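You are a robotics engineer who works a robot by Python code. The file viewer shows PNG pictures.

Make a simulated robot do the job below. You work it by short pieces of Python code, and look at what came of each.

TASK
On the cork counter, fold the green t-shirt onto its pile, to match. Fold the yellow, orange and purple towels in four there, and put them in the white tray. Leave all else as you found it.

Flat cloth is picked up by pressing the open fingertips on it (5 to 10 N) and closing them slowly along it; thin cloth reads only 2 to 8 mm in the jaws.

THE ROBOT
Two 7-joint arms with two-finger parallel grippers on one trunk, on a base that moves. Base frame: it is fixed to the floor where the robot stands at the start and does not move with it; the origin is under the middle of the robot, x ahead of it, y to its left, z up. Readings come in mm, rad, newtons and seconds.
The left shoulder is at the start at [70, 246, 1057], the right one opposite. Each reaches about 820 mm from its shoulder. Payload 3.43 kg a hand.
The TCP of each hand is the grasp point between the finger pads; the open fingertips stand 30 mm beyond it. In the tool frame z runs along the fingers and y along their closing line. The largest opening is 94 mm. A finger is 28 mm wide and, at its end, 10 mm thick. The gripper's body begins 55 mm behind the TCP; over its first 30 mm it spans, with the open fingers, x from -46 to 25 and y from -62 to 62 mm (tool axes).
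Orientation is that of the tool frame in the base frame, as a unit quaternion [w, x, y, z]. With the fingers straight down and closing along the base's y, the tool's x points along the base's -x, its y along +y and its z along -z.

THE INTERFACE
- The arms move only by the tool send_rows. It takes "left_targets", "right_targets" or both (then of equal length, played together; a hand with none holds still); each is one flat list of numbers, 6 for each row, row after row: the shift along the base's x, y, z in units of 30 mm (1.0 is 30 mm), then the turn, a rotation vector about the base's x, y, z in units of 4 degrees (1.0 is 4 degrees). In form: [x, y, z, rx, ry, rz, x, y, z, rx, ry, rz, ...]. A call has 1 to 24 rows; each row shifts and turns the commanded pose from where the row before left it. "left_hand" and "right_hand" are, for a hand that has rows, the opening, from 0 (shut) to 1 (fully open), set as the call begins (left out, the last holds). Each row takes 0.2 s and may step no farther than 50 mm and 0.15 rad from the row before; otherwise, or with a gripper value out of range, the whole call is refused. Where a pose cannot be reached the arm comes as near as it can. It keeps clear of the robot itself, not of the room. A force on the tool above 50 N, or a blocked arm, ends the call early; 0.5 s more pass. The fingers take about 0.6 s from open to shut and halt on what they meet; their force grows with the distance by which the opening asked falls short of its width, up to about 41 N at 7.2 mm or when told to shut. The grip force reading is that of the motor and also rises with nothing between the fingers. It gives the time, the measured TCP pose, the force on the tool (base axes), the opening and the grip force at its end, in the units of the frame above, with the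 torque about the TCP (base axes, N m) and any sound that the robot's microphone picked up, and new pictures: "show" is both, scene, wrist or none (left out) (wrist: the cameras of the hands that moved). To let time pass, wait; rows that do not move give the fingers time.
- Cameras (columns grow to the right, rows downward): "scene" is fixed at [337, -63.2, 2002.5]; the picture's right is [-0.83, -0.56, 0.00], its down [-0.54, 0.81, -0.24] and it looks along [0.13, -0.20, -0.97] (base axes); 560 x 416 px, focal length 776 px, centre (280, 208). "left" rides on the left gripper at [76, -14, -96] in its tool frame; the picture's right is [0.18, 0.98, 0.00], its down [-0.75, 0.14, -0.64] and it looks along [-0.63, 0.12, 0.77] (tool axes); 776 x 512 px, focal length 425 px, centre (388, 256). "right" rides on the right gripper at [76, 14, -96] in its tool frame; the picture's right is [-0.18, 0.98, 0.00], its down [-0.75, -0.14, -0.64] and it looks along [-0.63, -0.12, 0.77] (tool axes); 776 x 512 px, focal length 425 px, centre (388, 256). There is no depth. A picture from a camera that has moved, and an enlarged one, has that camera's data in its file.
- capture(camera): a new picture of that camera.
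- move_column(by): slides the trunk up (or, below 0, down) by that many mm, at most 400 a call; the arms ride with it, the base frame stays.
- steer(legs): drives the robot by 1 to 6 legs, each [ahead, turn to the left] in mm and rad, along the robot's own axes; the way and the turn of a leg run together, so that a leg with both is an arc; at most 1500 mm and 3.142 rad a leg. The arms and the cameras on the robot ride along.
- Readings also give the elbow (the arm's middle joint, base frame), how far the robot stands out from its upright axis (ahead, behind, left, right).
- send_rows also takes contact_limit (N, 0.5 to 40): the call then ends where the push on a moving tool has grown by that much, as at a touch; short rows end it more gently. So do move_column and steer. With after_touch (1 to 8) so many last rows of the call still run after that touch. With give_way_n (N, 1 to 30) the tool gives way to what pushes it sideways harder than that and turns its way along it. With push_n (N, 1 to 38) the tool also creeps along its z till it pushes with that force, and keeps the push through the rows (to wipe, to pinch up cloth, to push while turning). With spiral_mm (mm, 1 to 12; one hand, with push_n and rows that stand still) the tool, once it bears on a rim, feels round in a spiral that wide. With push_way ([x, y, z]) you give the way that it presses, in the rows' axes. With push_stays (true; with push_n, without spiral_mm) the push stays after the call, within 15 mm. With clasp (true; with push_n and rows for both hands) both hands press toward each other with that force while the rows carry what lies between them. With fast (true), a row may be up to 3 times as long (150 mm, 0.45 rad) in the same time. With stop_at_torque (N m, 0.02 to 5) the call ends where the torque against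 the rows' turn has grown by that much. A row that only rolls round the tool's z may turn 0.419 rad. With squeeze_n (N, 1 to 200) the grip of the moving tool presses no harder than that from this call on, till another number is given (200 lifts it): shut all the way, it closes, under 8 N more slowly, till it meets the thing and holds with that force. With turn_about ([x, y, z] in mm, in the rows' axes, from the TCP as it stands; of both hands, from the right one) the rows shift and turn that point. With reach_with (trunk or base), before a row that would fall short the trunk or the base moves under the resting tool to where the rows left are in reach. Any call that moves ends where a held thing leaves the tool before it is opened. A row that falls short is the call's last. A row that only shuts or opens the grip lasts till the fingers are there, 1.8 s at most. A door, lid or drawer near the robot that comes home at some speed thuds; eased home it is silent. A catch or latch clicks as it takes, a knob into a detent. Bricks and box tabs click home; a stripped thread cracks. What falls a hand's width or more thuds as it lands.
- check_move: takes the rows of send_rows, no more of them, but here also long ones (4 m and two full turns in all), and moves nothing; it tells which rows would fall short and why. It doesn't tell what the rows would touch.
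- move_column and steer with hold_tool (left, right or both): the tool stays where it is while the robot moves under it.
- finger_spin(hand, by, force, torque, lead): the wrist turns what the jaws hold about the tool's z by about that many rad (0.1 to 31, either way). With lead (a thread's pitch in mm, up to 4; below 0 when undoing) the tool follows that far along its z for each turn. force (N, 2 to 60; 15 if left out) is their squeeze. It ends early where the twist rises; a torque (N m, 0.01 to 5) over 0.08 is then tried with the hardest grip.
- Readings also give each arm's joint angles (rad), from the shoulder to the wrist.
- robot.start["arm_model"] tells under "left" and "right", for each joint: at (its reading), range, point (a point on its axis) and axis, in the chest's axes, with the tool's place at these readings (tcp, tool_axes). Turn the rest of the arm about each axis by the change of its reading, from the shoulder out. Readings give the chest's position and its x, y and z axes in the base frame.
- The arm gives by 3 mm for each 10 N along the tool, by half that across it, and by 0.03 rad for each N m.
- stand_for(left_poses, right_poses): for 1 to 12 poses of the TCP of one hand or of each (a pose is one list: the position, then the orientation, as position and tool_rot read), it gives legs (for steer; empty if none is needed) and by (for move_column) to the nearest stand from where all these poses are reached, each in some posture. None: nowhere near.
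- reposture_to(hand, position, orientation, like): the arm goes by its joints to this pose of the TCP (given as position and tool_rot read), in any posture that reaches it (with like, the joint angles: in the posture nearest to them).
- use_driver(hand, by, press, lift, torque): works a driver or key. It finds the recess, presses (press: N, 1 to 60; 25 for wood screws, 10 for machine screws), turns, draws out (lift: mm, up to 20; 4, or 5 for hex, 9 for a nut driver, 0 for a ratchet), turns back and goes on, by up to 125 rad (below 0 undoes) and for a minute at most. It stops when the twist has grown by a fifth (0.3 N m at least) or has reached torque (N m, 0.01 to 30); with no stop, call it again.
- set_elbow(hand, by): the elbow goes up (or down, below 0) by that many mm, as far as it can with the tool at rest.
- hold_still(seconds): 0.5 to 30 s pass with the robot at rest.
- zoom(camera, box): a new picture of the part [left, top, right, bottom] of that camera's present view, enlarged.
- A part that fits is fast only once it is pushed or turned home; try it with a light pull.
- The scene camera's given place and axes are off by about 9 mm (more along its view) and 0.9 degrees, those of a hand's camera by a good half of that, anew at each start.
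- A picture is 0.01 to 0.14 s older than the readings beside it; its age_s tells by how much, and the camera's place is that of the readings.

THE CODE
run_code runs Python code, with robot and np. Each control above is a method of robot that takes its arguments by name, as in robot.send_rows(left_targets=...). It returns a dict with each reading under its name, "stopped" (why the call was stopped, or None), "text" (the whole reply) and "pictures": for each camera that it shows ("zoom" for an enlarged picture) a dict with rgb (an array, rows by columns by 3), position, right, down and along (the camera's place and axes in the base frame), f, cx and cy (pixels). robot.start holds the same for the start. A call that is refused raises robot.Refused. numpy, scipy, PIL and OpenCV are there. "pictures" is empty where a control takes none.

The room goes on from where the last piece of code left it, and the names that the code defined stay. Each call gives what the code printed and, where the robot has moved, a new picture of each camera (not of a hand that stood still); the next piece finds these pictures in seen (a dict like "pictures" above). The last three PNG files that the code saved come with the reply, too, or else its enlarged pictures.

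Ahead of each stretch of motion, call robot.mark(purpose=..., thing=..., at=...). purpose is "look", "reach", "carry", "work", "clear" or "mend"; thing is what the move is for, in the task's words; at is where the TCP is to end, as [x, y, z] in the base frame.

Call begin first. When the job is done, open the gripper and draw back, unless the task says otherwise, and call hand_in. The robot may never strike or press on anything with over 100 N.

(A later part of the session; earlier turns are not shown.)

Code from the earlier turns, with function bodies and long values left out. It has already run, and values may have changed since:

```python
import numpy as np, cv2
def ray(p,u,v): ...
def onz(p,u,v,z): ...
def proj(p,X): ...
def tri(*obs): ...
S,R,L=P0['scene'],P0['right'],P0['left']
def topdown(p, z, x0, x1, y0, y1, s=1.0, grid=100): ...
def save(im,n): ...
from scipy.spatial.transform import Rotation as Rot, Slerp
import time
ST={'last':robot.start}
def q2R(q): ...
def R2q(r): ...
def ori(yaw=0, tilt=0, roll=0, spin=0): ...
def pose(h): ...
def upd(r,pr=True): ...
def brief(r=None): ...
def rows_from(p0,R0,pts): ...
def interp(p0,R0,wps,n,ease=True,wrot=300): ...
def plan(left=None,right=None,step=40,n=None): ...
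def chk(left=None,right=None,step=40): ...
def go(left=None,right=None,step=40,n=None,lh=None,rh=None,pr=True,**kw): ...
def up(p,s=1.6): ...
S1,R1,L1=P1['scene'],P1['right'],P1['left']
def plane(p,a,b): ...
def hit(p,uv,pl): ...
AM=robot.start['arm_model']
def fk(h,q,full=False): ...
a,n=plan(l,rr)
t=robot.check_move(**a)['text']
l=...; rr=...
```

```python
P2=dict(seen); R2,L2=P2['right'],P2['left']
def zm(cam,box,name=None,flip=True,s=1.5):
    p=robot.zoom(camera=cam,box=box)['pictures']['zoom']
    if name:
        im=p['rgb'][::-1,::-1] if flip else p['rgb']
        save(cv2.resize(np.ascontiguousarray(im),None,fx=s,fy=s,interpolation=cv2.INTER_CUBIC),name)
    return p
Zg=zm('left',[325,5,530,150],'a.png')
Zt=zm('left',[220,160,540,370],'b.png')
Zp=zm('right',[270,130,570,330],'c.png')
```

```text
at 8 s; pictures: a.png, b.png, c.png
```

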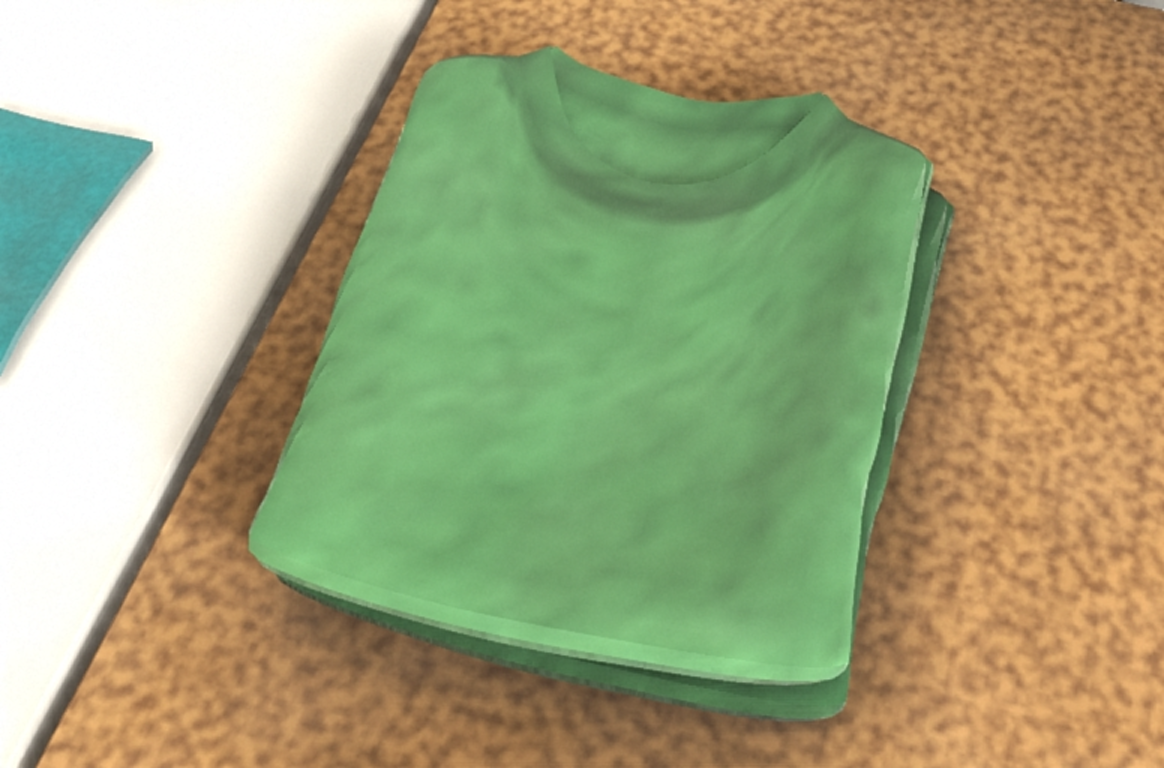

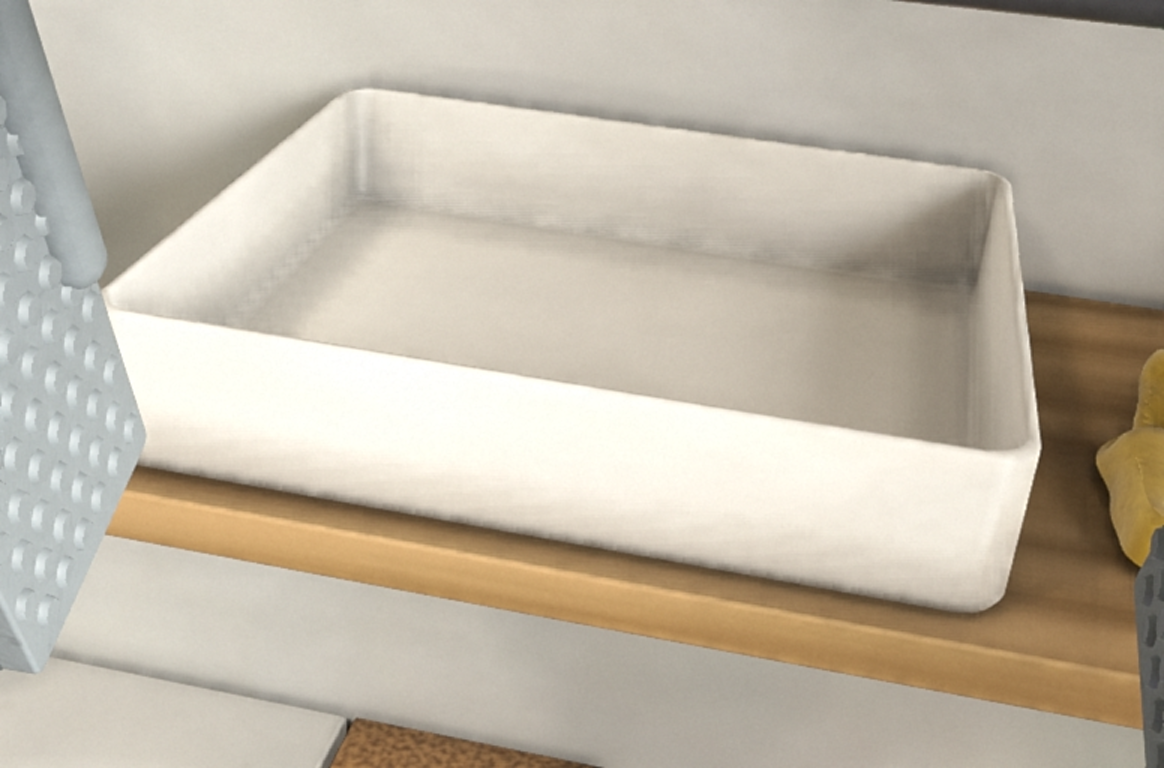

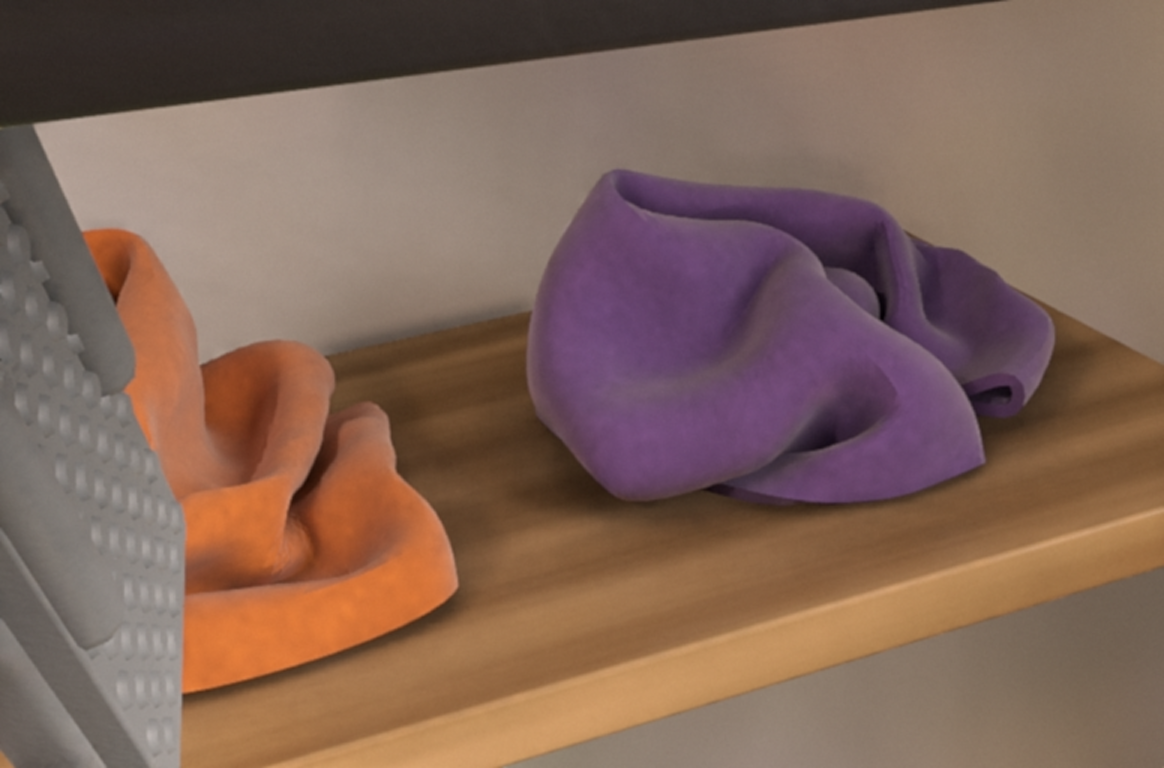

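```python
TH=np.radians(-10.5)
CU=np.array([np.cos(TH),np.sin(TH),0]);CV=np.array([-np.sin(TH),np.cos(TH),0])
def B(u,v,z): return CU*u+CV*v+np.array([0,0,z])
def C(p): p=np.array(p,float); return np.array([p@CU,p@CV,p[2]])
def cori(yaw=0,tilt=0,roll=0,spin=0): return ori(yaw+np.degrees(TH),tilt,roll,spin)
def td(p,z,u0=300,u1=1000,v0=-550,v1=450,s=1.2,grid=50,name=None):
    q=dict(p)
    for k in ('position','right','down','along'): q[k]=C(p[k])
    im=topdown(q,z,u0,u1,v0,v1,s,grid)
    if name: save(im,name)
    return im
def cz(p,u,v,z): return C(onz(p,u,v,z))
td(P2['scene'],850,name='a.png');td(R1,850,name='b.png');td(L2,850,name='c.png');
```

```text
at 8 s; pictures: a.png, b.png, c.png
```

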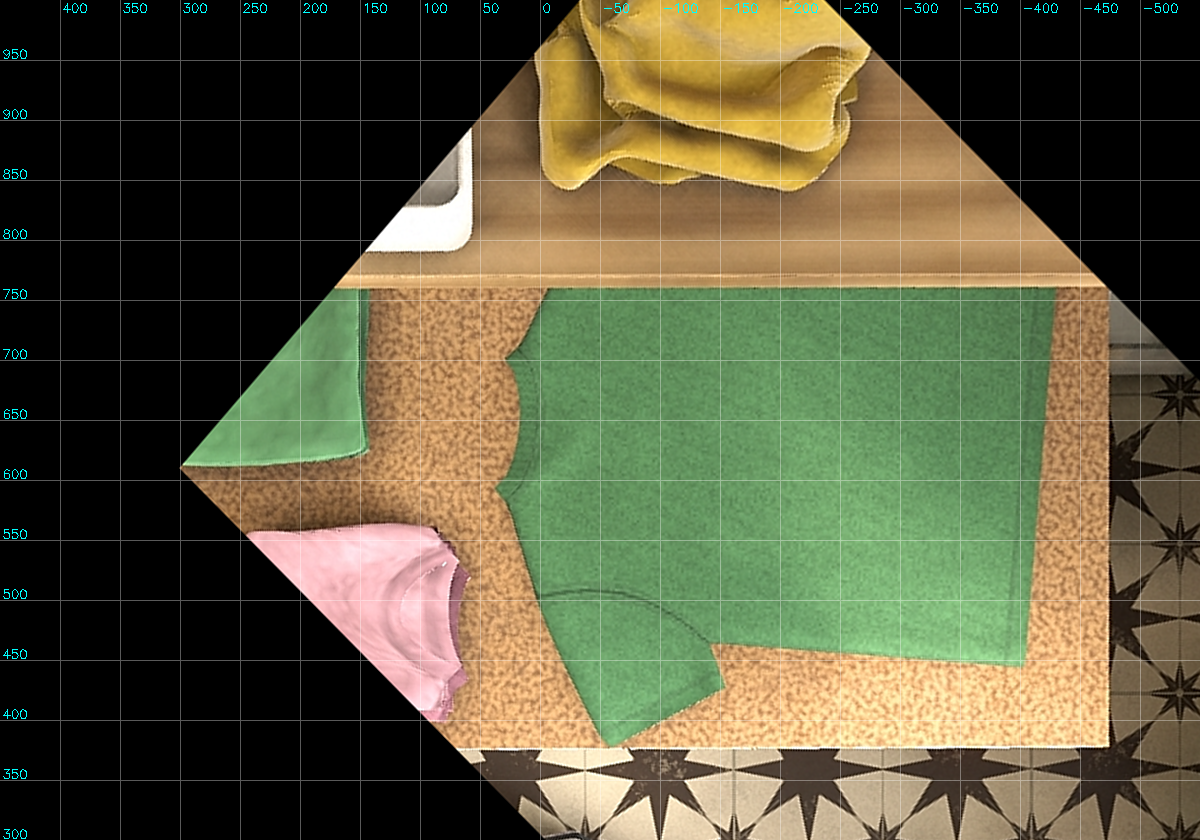

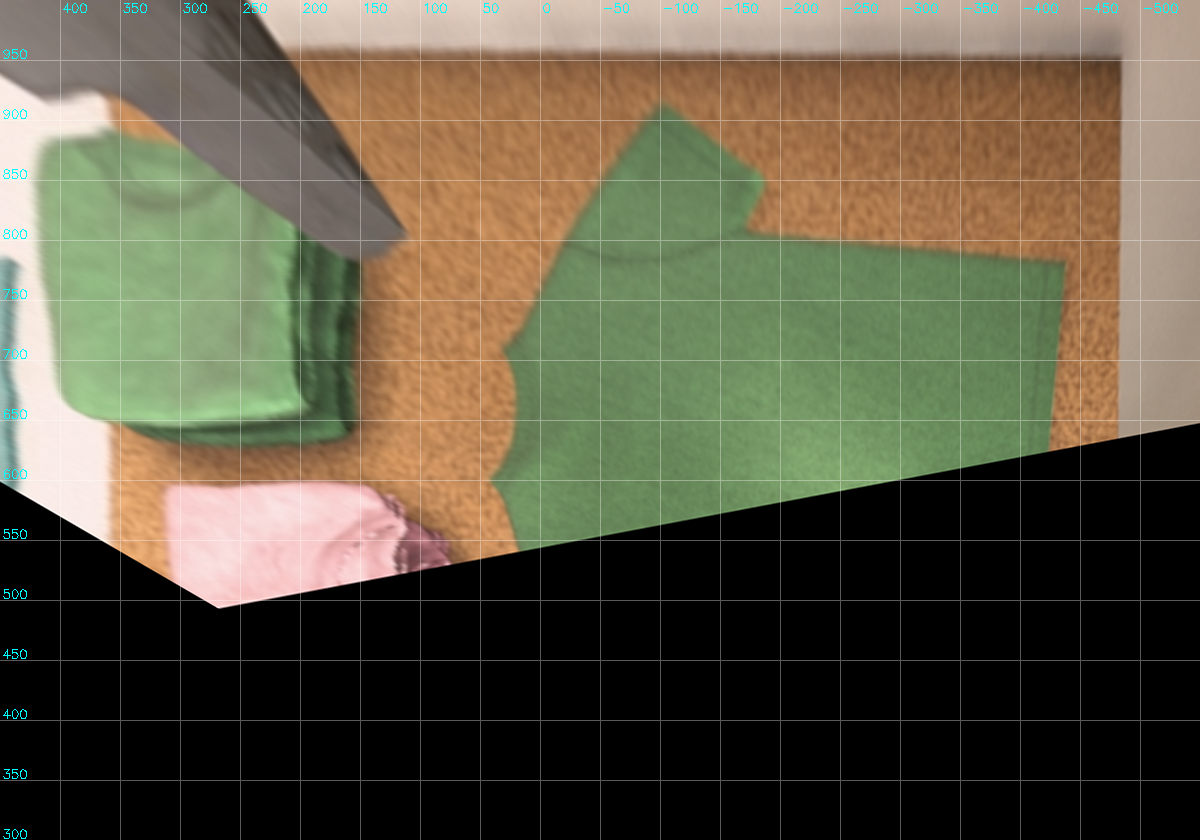

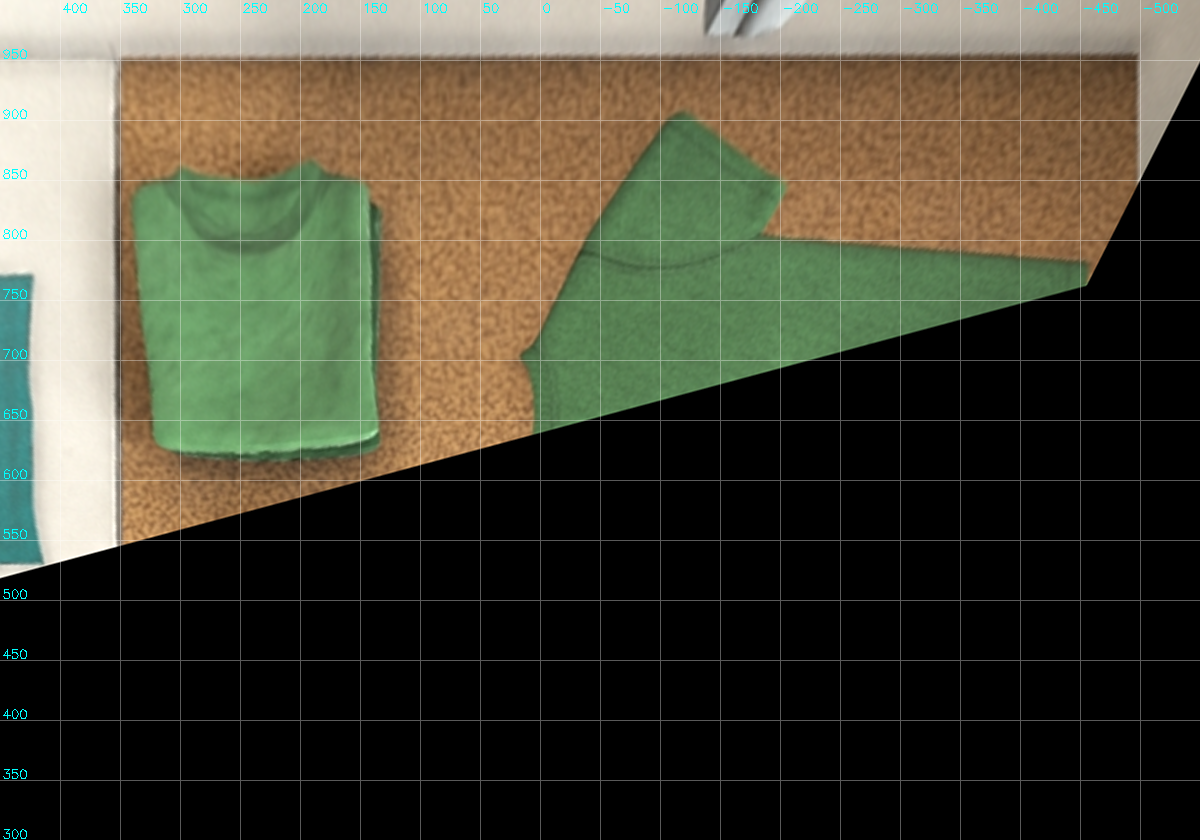

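```python
from scipy.optimize import least_squares
def tdn(p,z): return td(p,z,350,980,-500,380,1.5,0)
def px2c(c,r,z): return B(980-(r+.5)/1.5,380-(c+.5)/1.5,z)
def hp(im):
    g=cv2.cvtColor(im,cv2.COLOR_RGB2GRAY).astype(np.float32)
    return cv2.GaussianBlur(g,(0,0),1.6)-cv2.GaussianBlur(g,(0,0),7)
def corkmask(im):
    h=cv2.cvtColor(cv2.GaussianBlur(im,(0,0),3),cv2.COLOR_RGB2HSV)
    return (h[...,0]>6)&(h[...,0]<22)&(h[...,1]>70)&(h[...,2]>50)
views=[('scene',P2['scene']),('right',R),('left',L),('right',R1),('left',L1),('right',R2),('left',L2),('left',Zg)]
def matches(views,z=850,srch=40,w=30,thr=.6,pairs=None):
    T=[tdn(p,z) for _,p in views];H=[hp(t) for t in T];M=[corkmask(t) for t in T]
    out=[]
    for i in range(len(views)):
        for j in range(i+1,len(views)):
            if pairs and (i,j) not in pairs: continue
            ds=[]
            for r in range(w+srch,T[0].shape[0]-w-srch,30):
                for c in range(w+srch,T[0].shape[1]-w-srch,30):
                    if M[i][r-w:r+w,c-w:c+w].mean()<.97 or M[j][r-w:r+w,c-w:c+w].mean()<.6: continue
                    m=cv2.matchTemplate(H[j][r-w-srch:r+w+srch,c-w-srch:c+w+srch],H[i][r-w:r+w,c-w:c+w],cv2.TM_CCOEFF_NORMED)
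                    _,mx,_,loc=cv2.minMaxLoc(m)
                    if mx<thr or min(loc)<1 or max(loc)>2*srch-1: continue
                    x,y=loc
                    dx=.5*(m[y,x-1]-m[y,x+1])/(m[y,x-1]-2*mx+m[y,x+1]);dy=.5*(m[y-1,x]-m[y+1,x])/(m[y-1,x]-2*mx+m[y+1,x])
                    a=px2c(c,r,z);b=px2c(c+x+dx-srch,r+y+dy-srch,z)
                    out.append((i,j,proj(views[i][1],a),proj(views[j][1],b)));ds.append(C(b-a)[:2])
            if ds: print(i,j,len(ds),np.median(ds,0),np.std(ds,0))
    return out
MM=matches(views,thr=.55)
```

```text
0 1 31 [-7.3 -6.8] [1.6 2.4]
0 2 38 [ 8.1 -4.6] [5.9 1.8]
0 3 40 [6.5 2. ] [2.3 3. ]
0 6 25 [  1.4 -10.1] [0.7 0.6]
0 7 12 [ 1.2 -9.4] [0.7 0.3]
2 3 32 [-2.9  6.4] [2.1 1.2]
2 4 8 [  4.7 -13.3] [0.7 0.3]
2 6 17 [-10.5  -5.7] [1.  0.9]
2 7 10 [-10.8  -6.5] [0.9 0.8]
3 4 3 [-1.6 -9.1] [0.3 0.1]
3 5 54 [-5.7 -2.1] [0.6 0.6]
3 6 191 [ -2.5 -12. ] [2.8 1. ]
3 7 24 [ -6.3 -11.5] [0.3 0.4]
4 6 13 [-11.6  -1.3] [1.4 0.5]
4 7 1 [-9.1 -1.7] [0. 0.]
5 6 42 [  6.  -11.5] [0.5 1.1]
6 7 49 [-0.  0.] [2.1 3.8]
at 8 s; pictures: none, as the robot has not moved
```

```python
CAMS=['scene','left','right']
def corr(p,x):
    # x: 3 shift (mm) + 3 rot (rad) in camera axes
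    A=np.array([p['right'],p['down'],p['along']],float).T
    U,_,Vt=np.linalg.svd(A);A=U@Vt
    A2=A@Rot.from_rotvec(x[3:6]).as_matrix()
    q=dict(p);q['position']=np.array(p['position'],float)+A@x[:3];q['right'],q['down'],q['along']=A2.T
    return q
def fit(views,MM,zprior=None):
    def res(x):
        V=[corr(p,x[CAMS.index(c)*6:CAMS.index(c)*6+6]) for c,p in views]
        r=[]
        for i,j,a,b in MM: r+=list((onz(V[i],*a,x[18])-onz(V[j],*b,x[18]))[:2]/3.0)
        r=np.array(r); r=np.sign(r)*np.sqrt(2*np.log1p(r**2*4)/4)
        pr=np.r_[x[0:2]/5,x[2]/9,x[3:6]/.009,x[6:9]/3,x[9:12]/.005,x[12:15]/3,x[15:18]/.005]
        if zprior: pr=np.r_[pr,(x[18]-zprior)/.5]
        return np.r_[r,pr]
    x0=np.zeros(19);x0[18]=850
    s=least_squares(res,x0,x_scale=np.r_[([1]*3+[.002]*3)*3,1])
    x=s.x;V=[corr(p,x[CAMS.index(c)*6:CAMS.index(c)*6+6]) for c,p in views]
    e={}
    for i,j,a,b in MM: e.setdefault((i,j),[]).append((onz(V[i],*a,x[18])-onz(V[j],*b,x[18]))[:2])
    for k,v in e.items(): print(k,len(v),np.median(v,0),np.median(np.abs(v),0))
    for k in range(3): print(CAMS[k],x[6*k:6*k+3],np.degrees(x[6*k+3:6*k+6]).round(2).tolist())
    print('z',x[18]);return x
rng=np.random.default_rng(0)
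sub=[];cnt={}
for k in rng.permutation(len(MM)):
    m=MM[k]
    if 7 in m[:2]: continue
    cnt[m[:2]]=cnt.get(m[:2],0)+1
    if cnt[m[:2]]<=22: sub.append(m)
XC=fit(views,sub)
```

```text
(0, 2) 22 [-0.1  0.1] [0.1 0.1]
(3, 6) 22 [0.2 0.1] [0.3 0.2]
(0, 3) 22 [-0.   0.1] [0.1 0.1]
(3, 5) 22 [-0.1  0. ] [0.2 0. ]
(2, 6) 17 [ 0.1 -0.2] [0.1 0.2]
(2, 3) 22 [-0. -0.] [0.1 0.1]
(0, 6) 22 [ 0.  -0.2] [0.  0.2]
(5, 6) 22 [-0.   0.1] [0.  0.1]
(3, 4) 3 [ 0.1 -1.4] [0.1 1.4]
(0, 1) 22 [ 0.2 -0.1] [0.2 0.1]
(4, 6) 13 [-0.2  0.2] [0.2 0.2]
(2, 4) 8 [-0.4  0. ] [0.4 0. ]
scene [  2.1   0.7 -10.2] [-0.03, 0.35, 0.15]
left [ 4.  -0.8  5.7] [0.16, -0.02, 0.1]
right [ 0.2  4.6 -2.9] [0.2, 0.43, -0.12]
z 860.9512786482594
at 8 s; pictures: none, as the robot has not moved
```

```python
Z0=861
def K(p,cam): return corr(p,XC[CAMS.index(cam)*6:CAMS.index(cam)*6+6])
def cap(cam): return K(robot.capture(camera=cam)['pictures'][cam],cam)
Sk,R1k,L1k,R2k,L2k,Lk=K(P2['scene'],'scene'),K(R1,'right'),K(L1,'left'),K(R2,'right'),K(L2,'left'),K(L,'left')
a=td(Sk,Z0+2,grid=0);b=td(R1k,Z0+2,grid=0)
g=td(Sk,Z0+2);g2=td(R1k,Z0+2);g[:int((1000-750)*1.2)]=g2[:int((1000-750)*1.2)]
save(g,'a.png')
print('shirt')
for n,uv in dict(hemN=(414.3,159),pitN=(290.5,269),slvN1=(311.5,283),slvN2=(290,350.5),neckN=(143,293.5),neckF=(98.5,239.5)).items(): print(n,cz(Sk,*uv,Z0+2))
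for n,uv in dict(hemF=(200,89),pitF=(380,112),slvF1=(364,125),slvF2=(398,144)).items(): print(n,cz(R1k,*uv,Z0+2))
print('counter',cz(Sk,477,157,Z0),cz(R1k,182,146,Z0),cz(L1k,395,47,Z0),cz(L2k,445,171,Z0))
print('pile corners')
print(tri((L2k,377,19),(R1k,622,67)),tri((L2k,489,43),(R1k,710,88)))
print(C(tri((L2k,377,19),(R1k,622,67))[0]),C(tri((L2k,489,43),(R1k,710,88))[0]))
pl=plane(Sk,(0,278),(300,0))
for uv in [(0,330),(260,311),(550,290),(760,275),(260,330)]: print('shelf',uv,C(hit(R1k,uv,pl)))
td(L2k,897,550,950,50,450,2.2,name='b.png');
```

```text
shirt
hemN [ 435.6 -404.8  863. ]
pitN [ 452.7 -147.3  863. ]
slvN1 [ 415.7 -154.   863. ]
slvN2 [369.6 -60.7 863. ]
neckN [583.4  32.  863. ]
neckF [690.7  22.9 863. ]
hemF [ 765.2 -433.8  863. ]
pitF [ 786.7 -172.3  863. ]
slvF1 [ 828. -188.  863.]
slvF2 [ 885.5 -107.6  863. ]
counter [ 368.3 -476.1  861. ] [ 933.8 -477.9  861. ] [368.7 346.6 861. ] [926.5 350.8 861. ]
pile corners
(array([626.1,  22.7, 877.3]), [3.4, 3.4]) (array([646.2, 188.5, 894.3]), [3.5, 3.5])
[611.5 136.4 877.3] [601.  303.1 894.3]
shelf (0, 330) [ 634.6 -572.  1183.6]
shelf (260, 311) [ 635.3 -373.  1183.7]
shelf (550, 290) [ 636.3  -38.2 1184. ]
shelf (760, 275) [ 637.3  343.1 1184.8]
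shelf (260, 330) [ 628.7 -373.9 1202. ]
at 8 s; pictures: a.png, b.png
```

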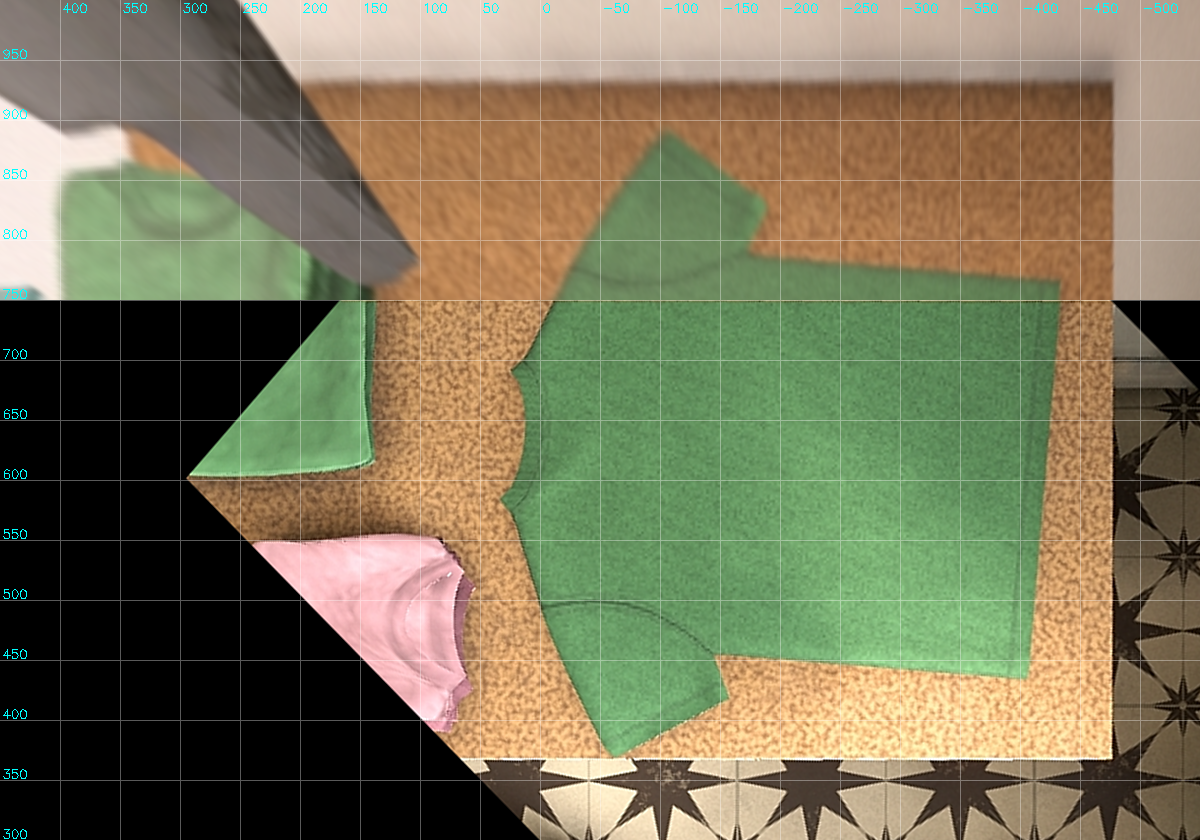

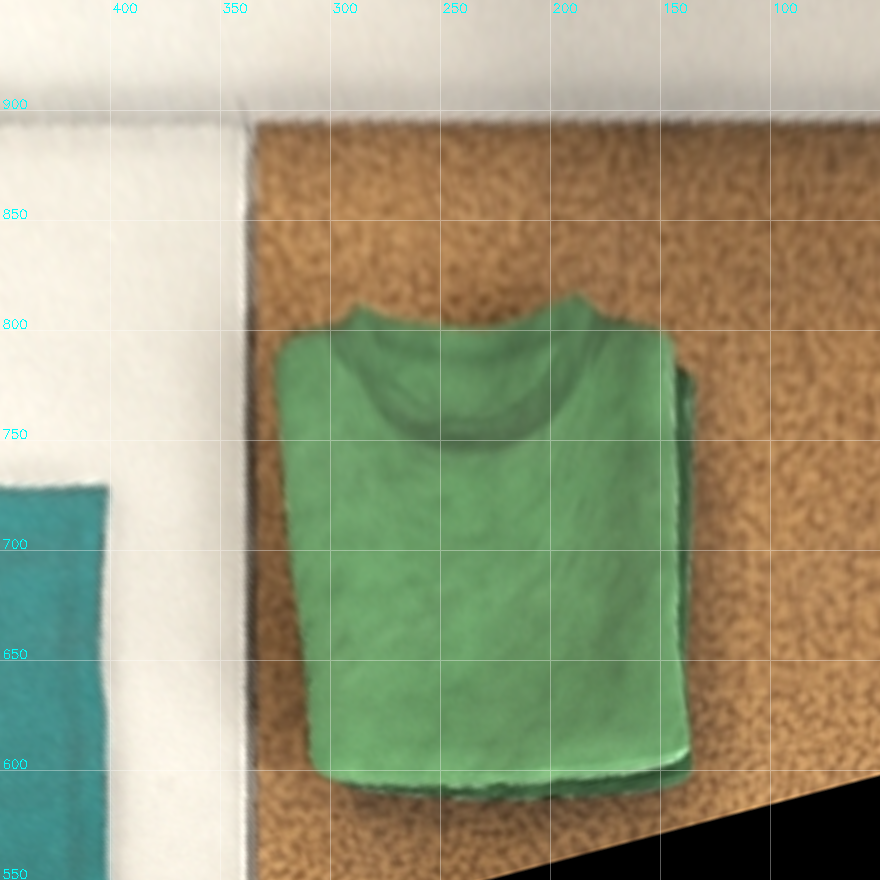

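```python
HS=np.array([600.4,-419.3]);ES=np.array([0.082,0.9967]);EW=np.array([0.9967,-0.082])
def SH(s,w,z): q=HS+ES*s+EW*w; return B(q[0],q[1],z)
def tip2tcp(p,Rr,d=30): return np.array(p)-Rr.apply([0,0,d])
def pl7(p,Rr): return [float(a) for a in p]+R2q(Rr)
for tl in (0,20,40):
    o=cori(-4.7,tl)
    r=robot.stand_for(left_poses=[pl7(tip2tcp(SH(315,225,Z0),o),o),pl7(tip2tcp(SH(315,-225,Z0),cori()),cori())],right_poses=[pl7(tip2tcp(SH(30,150,Z0),o),o),pl7(tip2tcp(SH(30,-150,Z0),cori()),cori())])
    print(tl,r['text'])
Zs=K(robot.zoom(camera='scene',box=[280,330,480,416])['pictures']['zoom'],'scene')
save(Zs['rgb'],'a.png')
save(cv2.resize(np.ascontiguousarray(L1['rgb'][0:300,300:560][::-1,::-1]),None,fx=3.5,fy=3.5,interpolation=cv2.INTER_CUBIC),'b.png')
```

```text
0 legs: None
by: None
20 legs: [[0.0, -1.107], [335.4, 0.0], [0.0, 0.845]]
by: -400.0
40 legs: [[0.0, -0.464], [167.7, 0.0], [0.0, -0.059]]
by: -100.0
at 8 s; pictures: scene, a.png, b.png
```

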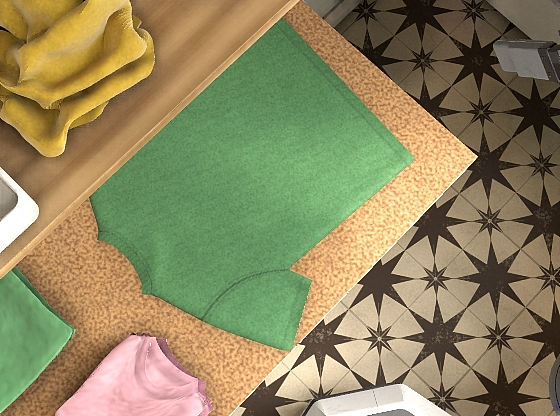

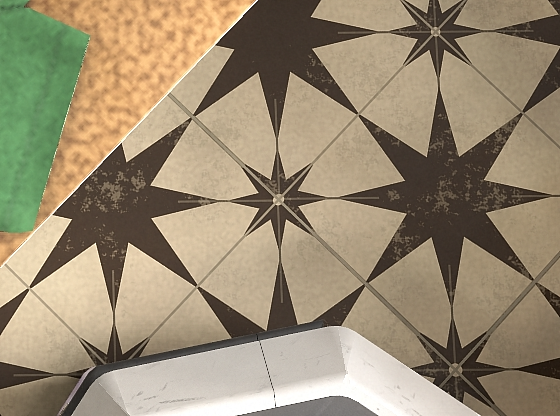

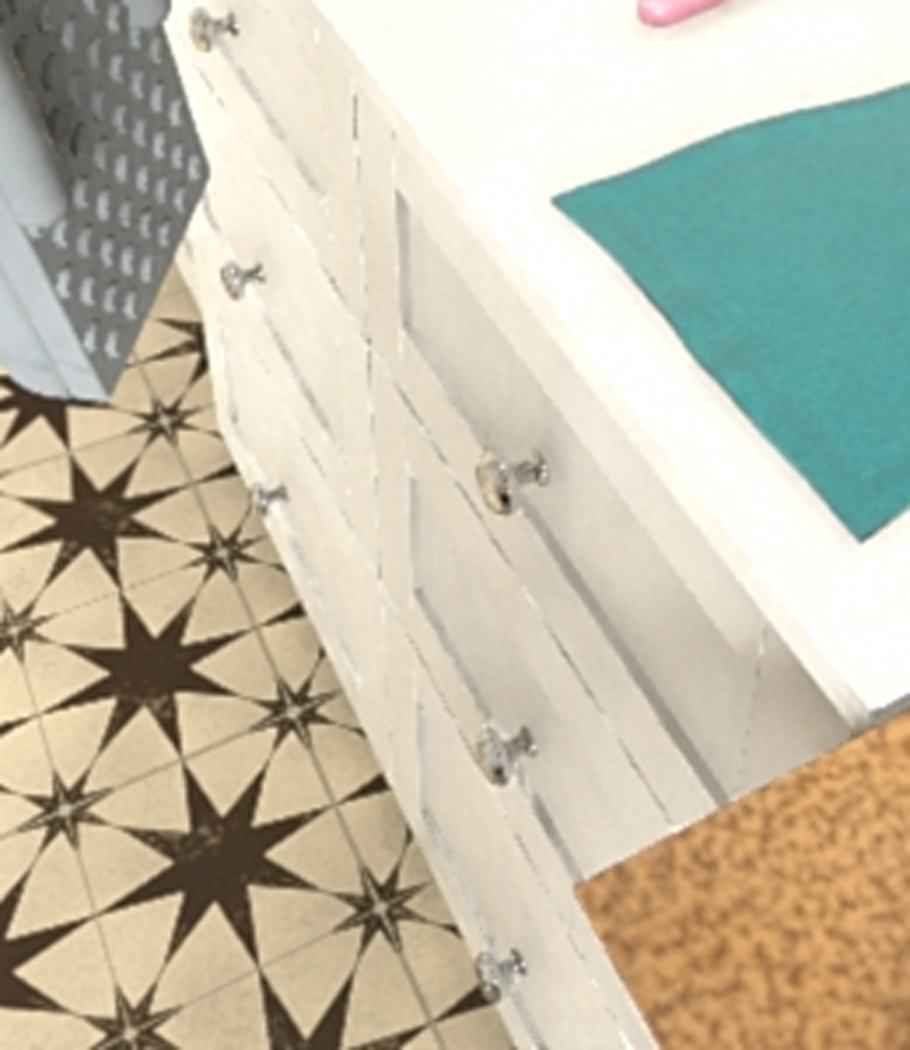

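```python
LIM=np.array(AM['left']['range'])
_A={h:(np.array(AM[h]['axis'],float)/np.linalg.norm(np.array(AM[h]['axis'],float),axis=1)[:,None],np.array(AM[h]['point'],float),np.array(AM[h]['at']),np.array(AM[h]['tcp']),Rot.from_matrix(np.array(AM[h]['tool_axes']).T).as_matrix()) for h in ('left','right')}
def rod(a,t):
    Kx=np.array([[0,-a[2],a[1]],[a[2],0,-a[0]],[-a[1],a[0],0]]);return np.eye(3)+np.sin(t)*Kx+(1-np.cos(t))*Kx@Kx
def fk(h,q,full=True):
    ax,pt,at,tcp,Rt=_A[h];Rm=np.eye(3);t=np.zeros(3);P=[];A=[]
    for i in range(7):
        P.append(Rm@pt[i]+t);A.append(Rm@ax[i]);Ri=rod(ax[i],q[i]-at[i]);t=t+Rm@(pt[i]-Ri@pt[i]);Rm=Rm@Ri
    return Rm@tcp+t,Rm@Rt,np.array(P),np.array(A)
def ik(h,p,Rm,q0,it=60,mid=0.0):
    q=np.array(q0,float);c=LIM.mean(1);w=(LIM[:,1]-LIM[:,0])/2
    for k in range(it):
        t,Rt,P,A=fk(h,q)
        e=np.r_[(p-t)/300,Rot.from_matrix(Rm@Rt.T).as_rotvec()]
        if np.linalg.norm(e)<1e-3 and (mid==0 or k>it*.6): break
        J=np.vstack([np.cross(A,t-P).T/300,A.T])
        Ji=J.T@np.linalg.inv(J@J.T+1e-3*np.eye(6));dq=Ji@e
        if mid and k<it*.6: dq+=(np.eye(7)-Ji@J)@(-mid*((q-c)/w)**5)
        m=np.abs(dq).max()
        if m>.4: dq*=.4/m
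        q=np.clip(q+dq,LIM[:,0],LIM[:,1])
    t,Rt,P,A=fk(h,q)
    return q,np.linalg.norm(p-t)+300*Rot.from_matrix(Rm@Rt.T).magnitude(),P
def stand(u,v,hd,z): return B(u,v,z),Rot.from_euler('z',hd+np.degrees(TH),degrees=True).as_matrix()
def stand_now():
    r=ST['last'];return np.array(r['chest position'],float),Rot.from_matrix(np.array(r['chest axes']).T).as_matrix()
def ikw(h,p,Rr,st,q0,**k):
    q,e,P=ik(h,st[1].T@(np.array(p)-st[0]),st[1].T@Rr.as_matrix(),q0,**k);return q,e,np.array([C(st[1]@a+st[0]) for a in P])
def marg(q): return float(np.min(np.minimum(q-LIM[:,0],LIM[:,1]-q)))
def sols(h,p,Rr,st,n=14,mid=.5):
    out=[];rg=np.random.default_rng(1)
    for k in range(n):
        q0=np.array([rg.uniform(0,2),rg.uniform(0,1.5),rg.uniform(-.5,1.8),rg.uniform(1,2),rg.uniform(-2,2),rg.choice([-1.5,1.5]),rg.uniform(-2,2)])
        q,e,P=ikw(h,p,Rr,st,q0,mid=mid,it=80)
        if e<3 and not any(np.abs(q-o[0]).max()<.5 for o in out): out.append((q,P))
    out.sort(key=lambda o:-marg(o[0]));return out
def show(h,name,tip,o,st,k=4):
    print(h,name)
    for q,P in sols(h,tip2tcp(tip,o),o,st)[:k]: print('   ',np.round(q,2).tolist(),'m%.2f'%marg(q),'elb',P[3].round(),'wr',P[5].round())
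st=stand(125,-80,-15,1130)
t0=time.time()
show('left','near sleeve',SH(310,-215,Z0),cori(-90),st)
show('right','near hem',SH(25,-155,Z0),cori(90),st)
show('left','far sleeve',SH(310,215,Z0),cori(-5,40),st)
show('right','far hem',SH(25,150,Z0),cori(-5,35),st)
print(time.time()-t0)
```

```text
left near sleeve
    [2.11, 0.43, 1.0, 2.4, -1.12, -1.18, 0.8] m0.11 elb [ 516.  173. 1257.] wr [ 411.  -93. 1081.]
    [1.0, 0.61, 1.83, 2.4, 0.32, 2.34, 2.64] m0.11 elb [ 504.  220. 1000.] wr [ 411.  -93. 1081.]
    [2.69, -0.09, 0.71, 2.4, 2.42, 0.47, 2.96] m0.05 elb [ 385.   60. 1379.] wr [ 411.  -93. 1081.]
    [2.96, -0.4, 0.68, 2.4, -2.73, 0.45, 1.98] m0.00 elb [ 289.   -4. 1381.] wr [ 411.  -93. 1082.]
right near hem
    [2.5, 0.61, 0.4, 2.25, -0.93, -0.92, -0.57] m0.27 elb [ 251. -531. 1308.] wr [ 448. -382. 1081.]
    [2.02, 1.03, 0.93, 2.25, -1.11, -1.47, -0.27] m0.27 elb [ 222. -605. 1188.] wr [ 448. -382. 1081.]
    [2.11, 1.0, 0.84, 2.25, 1.23, 1.41, 2.04] m0.27 elb [ 225. -601. 1203.] wr [ 448. -382. 1081.]
    [2.69, -0.38, 0.0, 2.25, -2.58, 0.61, 0.68] m0.02 elb [ 296. -270. 1359.] wr [ 448. -382. 1081.]
left far sleeve
    [1.94, 0.23, 0.69, 1.37, 1.06, 0.84, -1.77] m0.63 elb [ 535.  114. 1211.] wr [ 699. -116. 1030.]
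    [2.0, 0.14, 0.56, 1.37, -1.57, -0.73, 1.81] m0.54 elb [ 526.   93. 1228.] wr [ 699. -116. 1030.]
    [2.14, -0.36, -0.01, 1.37, -0.79, -0.22, 1.38] m0.04 elb [ 466.  -21. 1252.] wr [ 699. -116. 1030.]
right far hem
    [1.96, 0.41, 0.72, 1.44, -1.5, -0.62, 1.16] m0.81 elb [ 356. -498. 1213.] wr [ 626. -396. 1041.]
    [2.0, 0.36, 0.64, 1.44, 1.4, 0.56, -2.27] m0.73 elb [ 359. -487. 1223.] wr [ 626. -396. 1041.]
    [2.16, 0.03, 0.23, 1.44, -0.79, -0.2, 0.71] m0.43 elb [ 377. -403. 1266.] wr [ 626. -396. 1041.]
    [2.17, -0.08, 0.12, 1.44, -0.14, -0.14, 0.14] m0.32 elb [ 381. -377. 1270.] wr [ 626. -396. 1041.]
0.5167160034179688
at 8 s; pictures: none, as the robot has not moved
```

```python
robot.mark(purpose='reach',thing='green t-shirt',at=SH(312,-225,Z0+30).tolist())
r=upd(robot.steer(legs=[[0,np.radians(-35.5)]]))
print(r['robot x, y, heading'],r['chest position'])
oL=cori(90-4.7);oR=cori(90-4.7)
gL=SH(308,-222,Z0);gR=SH(26,-146,Z0)
l=[(gL+[0,0,90],oL)];rr=[(gR+[0,0,90],oR)]
chk(l,rr)
st=stand_now()
show('left','near sleeve',gL,oL,st);show('right','hem',gR,oR,st)
```

```text
t 10.0 stopped: None | sound: None
  l [ 318.2 -157.8 1425.7] F [-0.2  0.5 -0.7] w 94.0 g 0.0 elb [ 374.  187. 1486.] j [2.67, 0.55, 1.5, 1.76, 1.53, 2.1, -2.73]
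  r [ -34.  -556.2 1383.2] F [-0.7 -0.1  0.3] w 94.0 g 0.0 elb [-291. -448. 1277.] j [1.61, 1.76, 2.58, 2.07, -0.16, -2.83, 1.94]
[-2.9, 0.6, -0.63] [0.7, 0.2, 1253.0]
19 every row is in reach
left near sleeve
    [1.79, 0.41, 0.83, 1.92, 1.27, 1.04, -0.04] m0.59 elb [ 457.  162. 1292.] wr [ 404.  -94. 1081.]
    [2.24, -0.39, 0.25, 1.92, 0.21, -0.31, 2.34] m0.02 elb [ 324.   -9. 1396.] wr [ 405.  -94. 1081.]
right hem
    [1.56, 0.4, 1.04, 1.23, 1.41, 1.26, 1.64] m0.80 elb [ 168. -452. 1237.] wr [ 457. -381. 1081.]
    [1.76, 0.24, 0.67, 1.23, -0.72, -1.02, -0.98] m0.64 elb [ 192. -421. 1284.] wr [ 457. -381. 1081.]
at 10 s; pictures: scene, right, left
```

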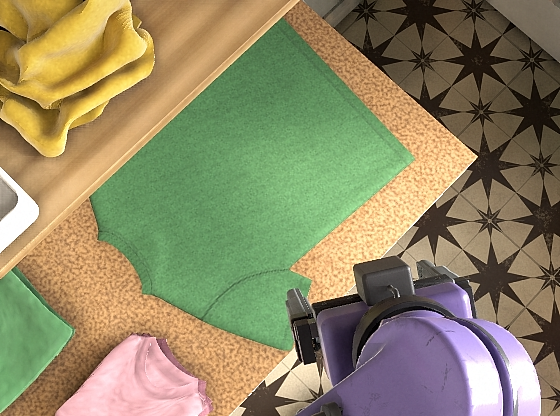

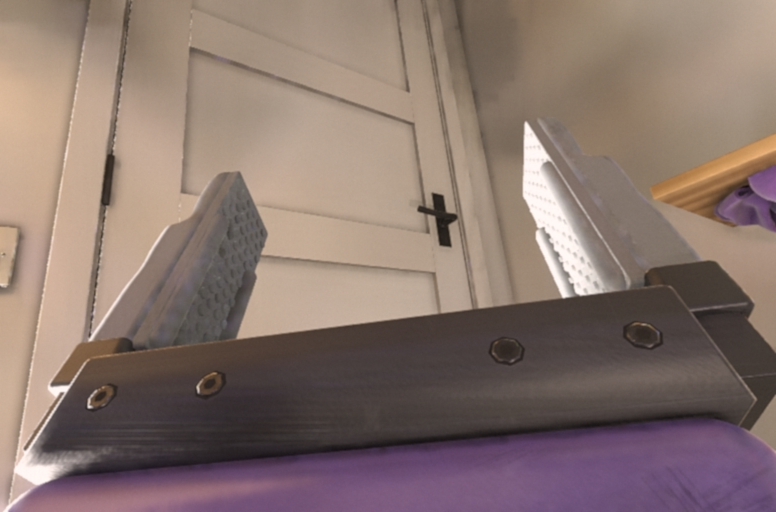

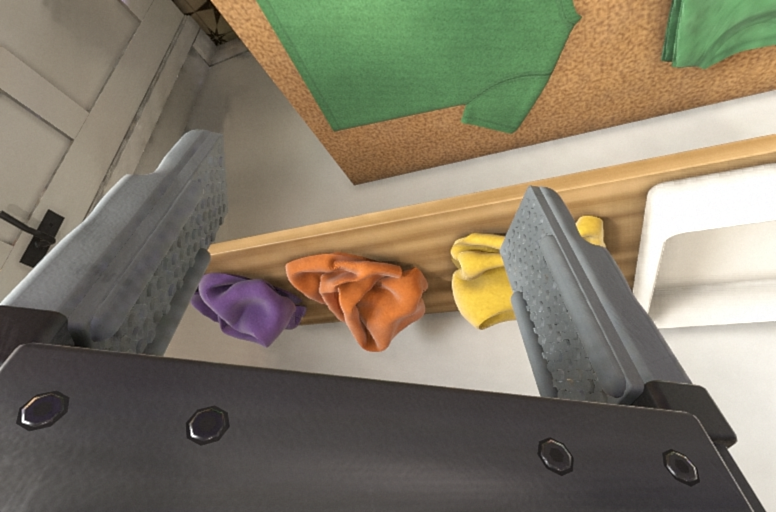

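```python
P3={k:K(v,k) for k,v in seen.items()}
Zo3=K(zm('left',[275,240,445,360],'a.png'),'left')
Zp3=K(zm('left',[180,255,320,355],'b.png'),'left')
Zy3=K(zm('left',[430,200,630,340],'c.png'),'left')
```

```text
at 10 s; pictures: a.png, b.png, c.png
```

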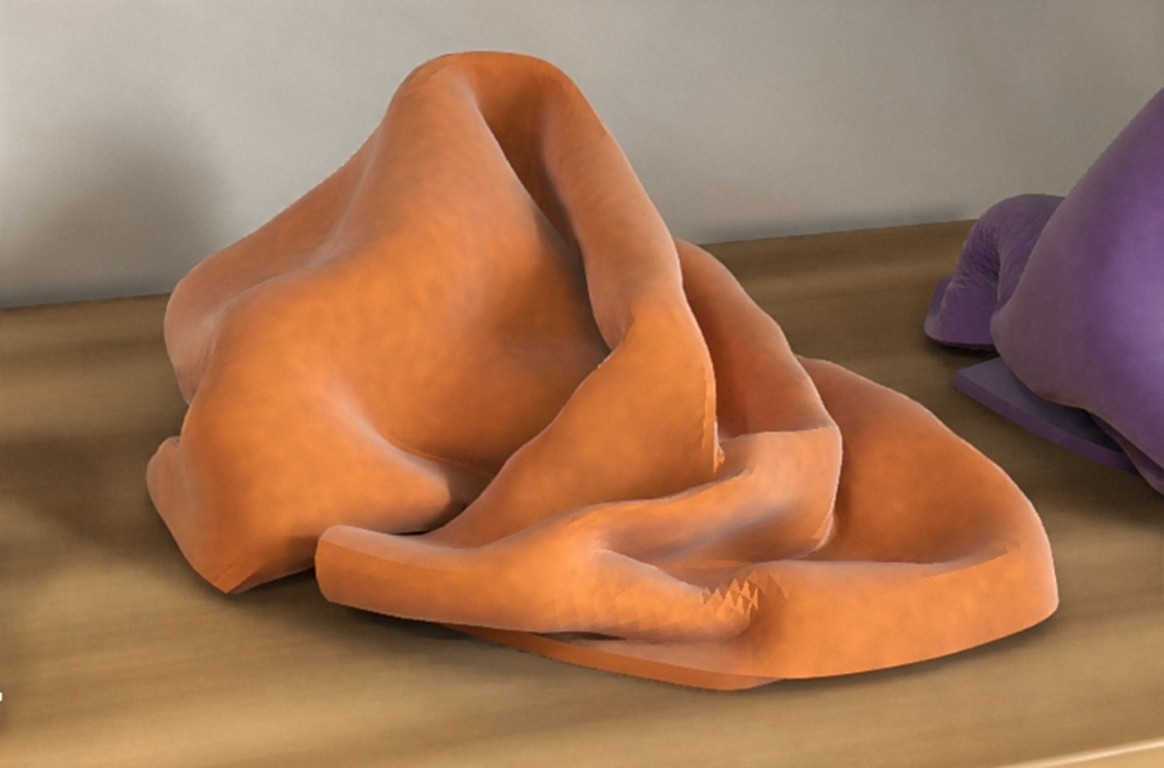

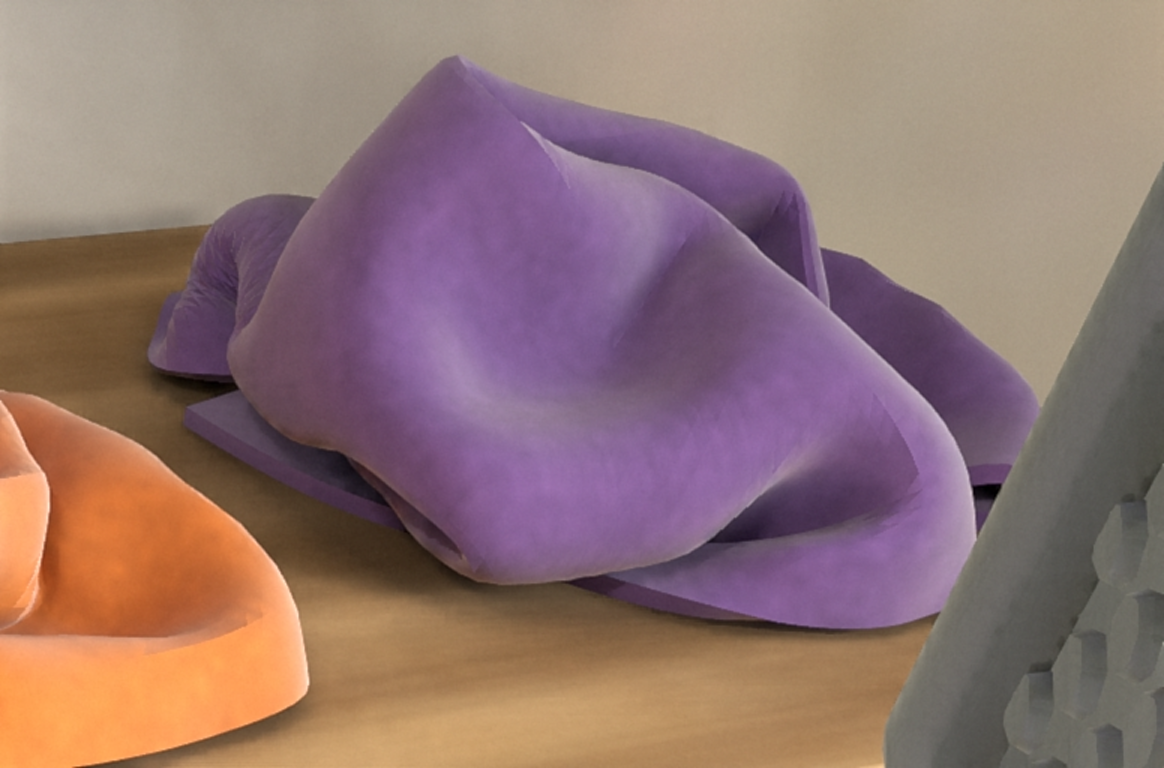

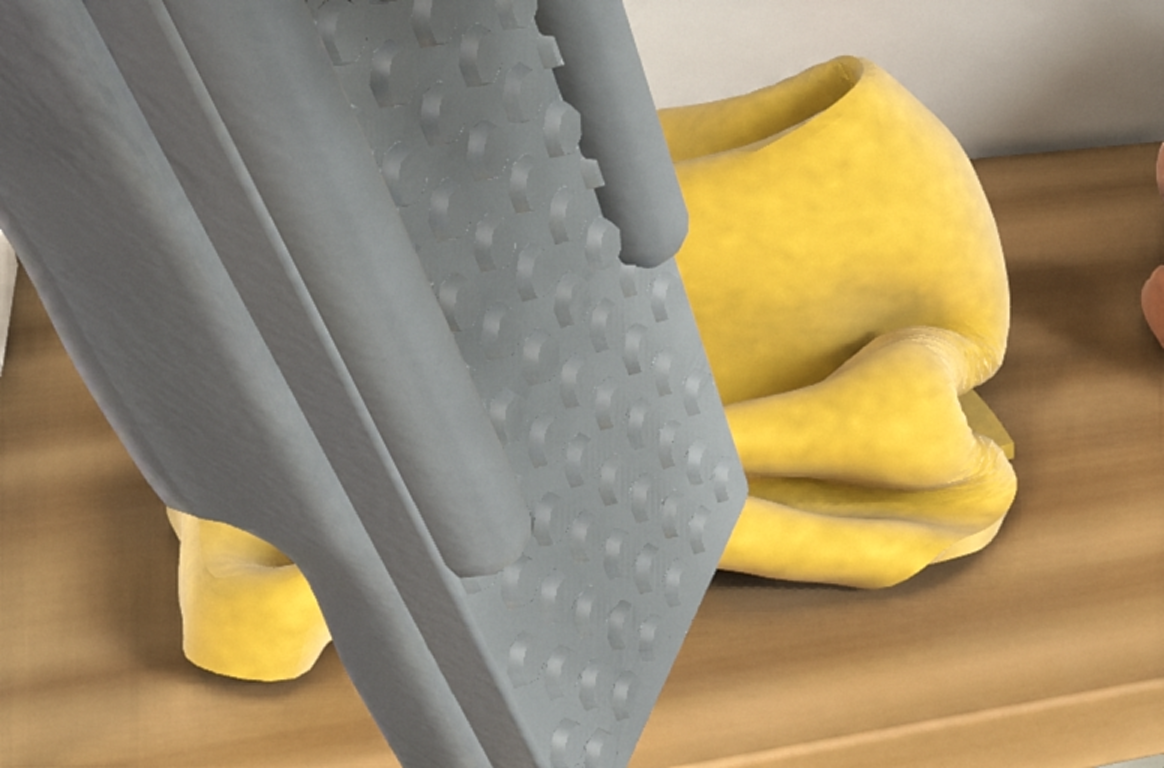

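```python
gL=SH(308,-214,Z0);gR=SH(22,-139,Z0)
l=[(gL+[0,0,55],oL)];rr=[(gR+[0,0,55],oR)]
robot.mark(purpose='reach',thing='green t-shirt',at=(gL+[0,0,30]).tolist())
r=go(l,rr,lh=40/94,rh=40/94)
print(C(pose('left')[0]),C(pose('right')[0]),C(r['left_elbow']),C(r['right_elbow']))
```

```text
t 14.4 stopped: None | sound: None
  l [ 387.8 -168.3  914.9] F [ 0.  -0.3  0.5] w 40.0 g 0.0 elb [ 490.  120. 1246.] j [1.59, 0.59, 1.11, 1.94, 1.03, 1.35, -0.21]
  r [ 385.4 -463.9  916. ] F [-0.4  0.5  0.1] w 40.0 g 0.2 elb [  60. -481. 1186.] j [1.32, 0.48, 1.52, 1.23, -1.25, -1.6, -0.69]
[412.  -94.8 914.9] [ 463.5 -385.9  916. ] [ 459.9  207.3 1246. ] [ 146.7 -462.  1186. ]
at 14 s; pictures: scene, right, left
```

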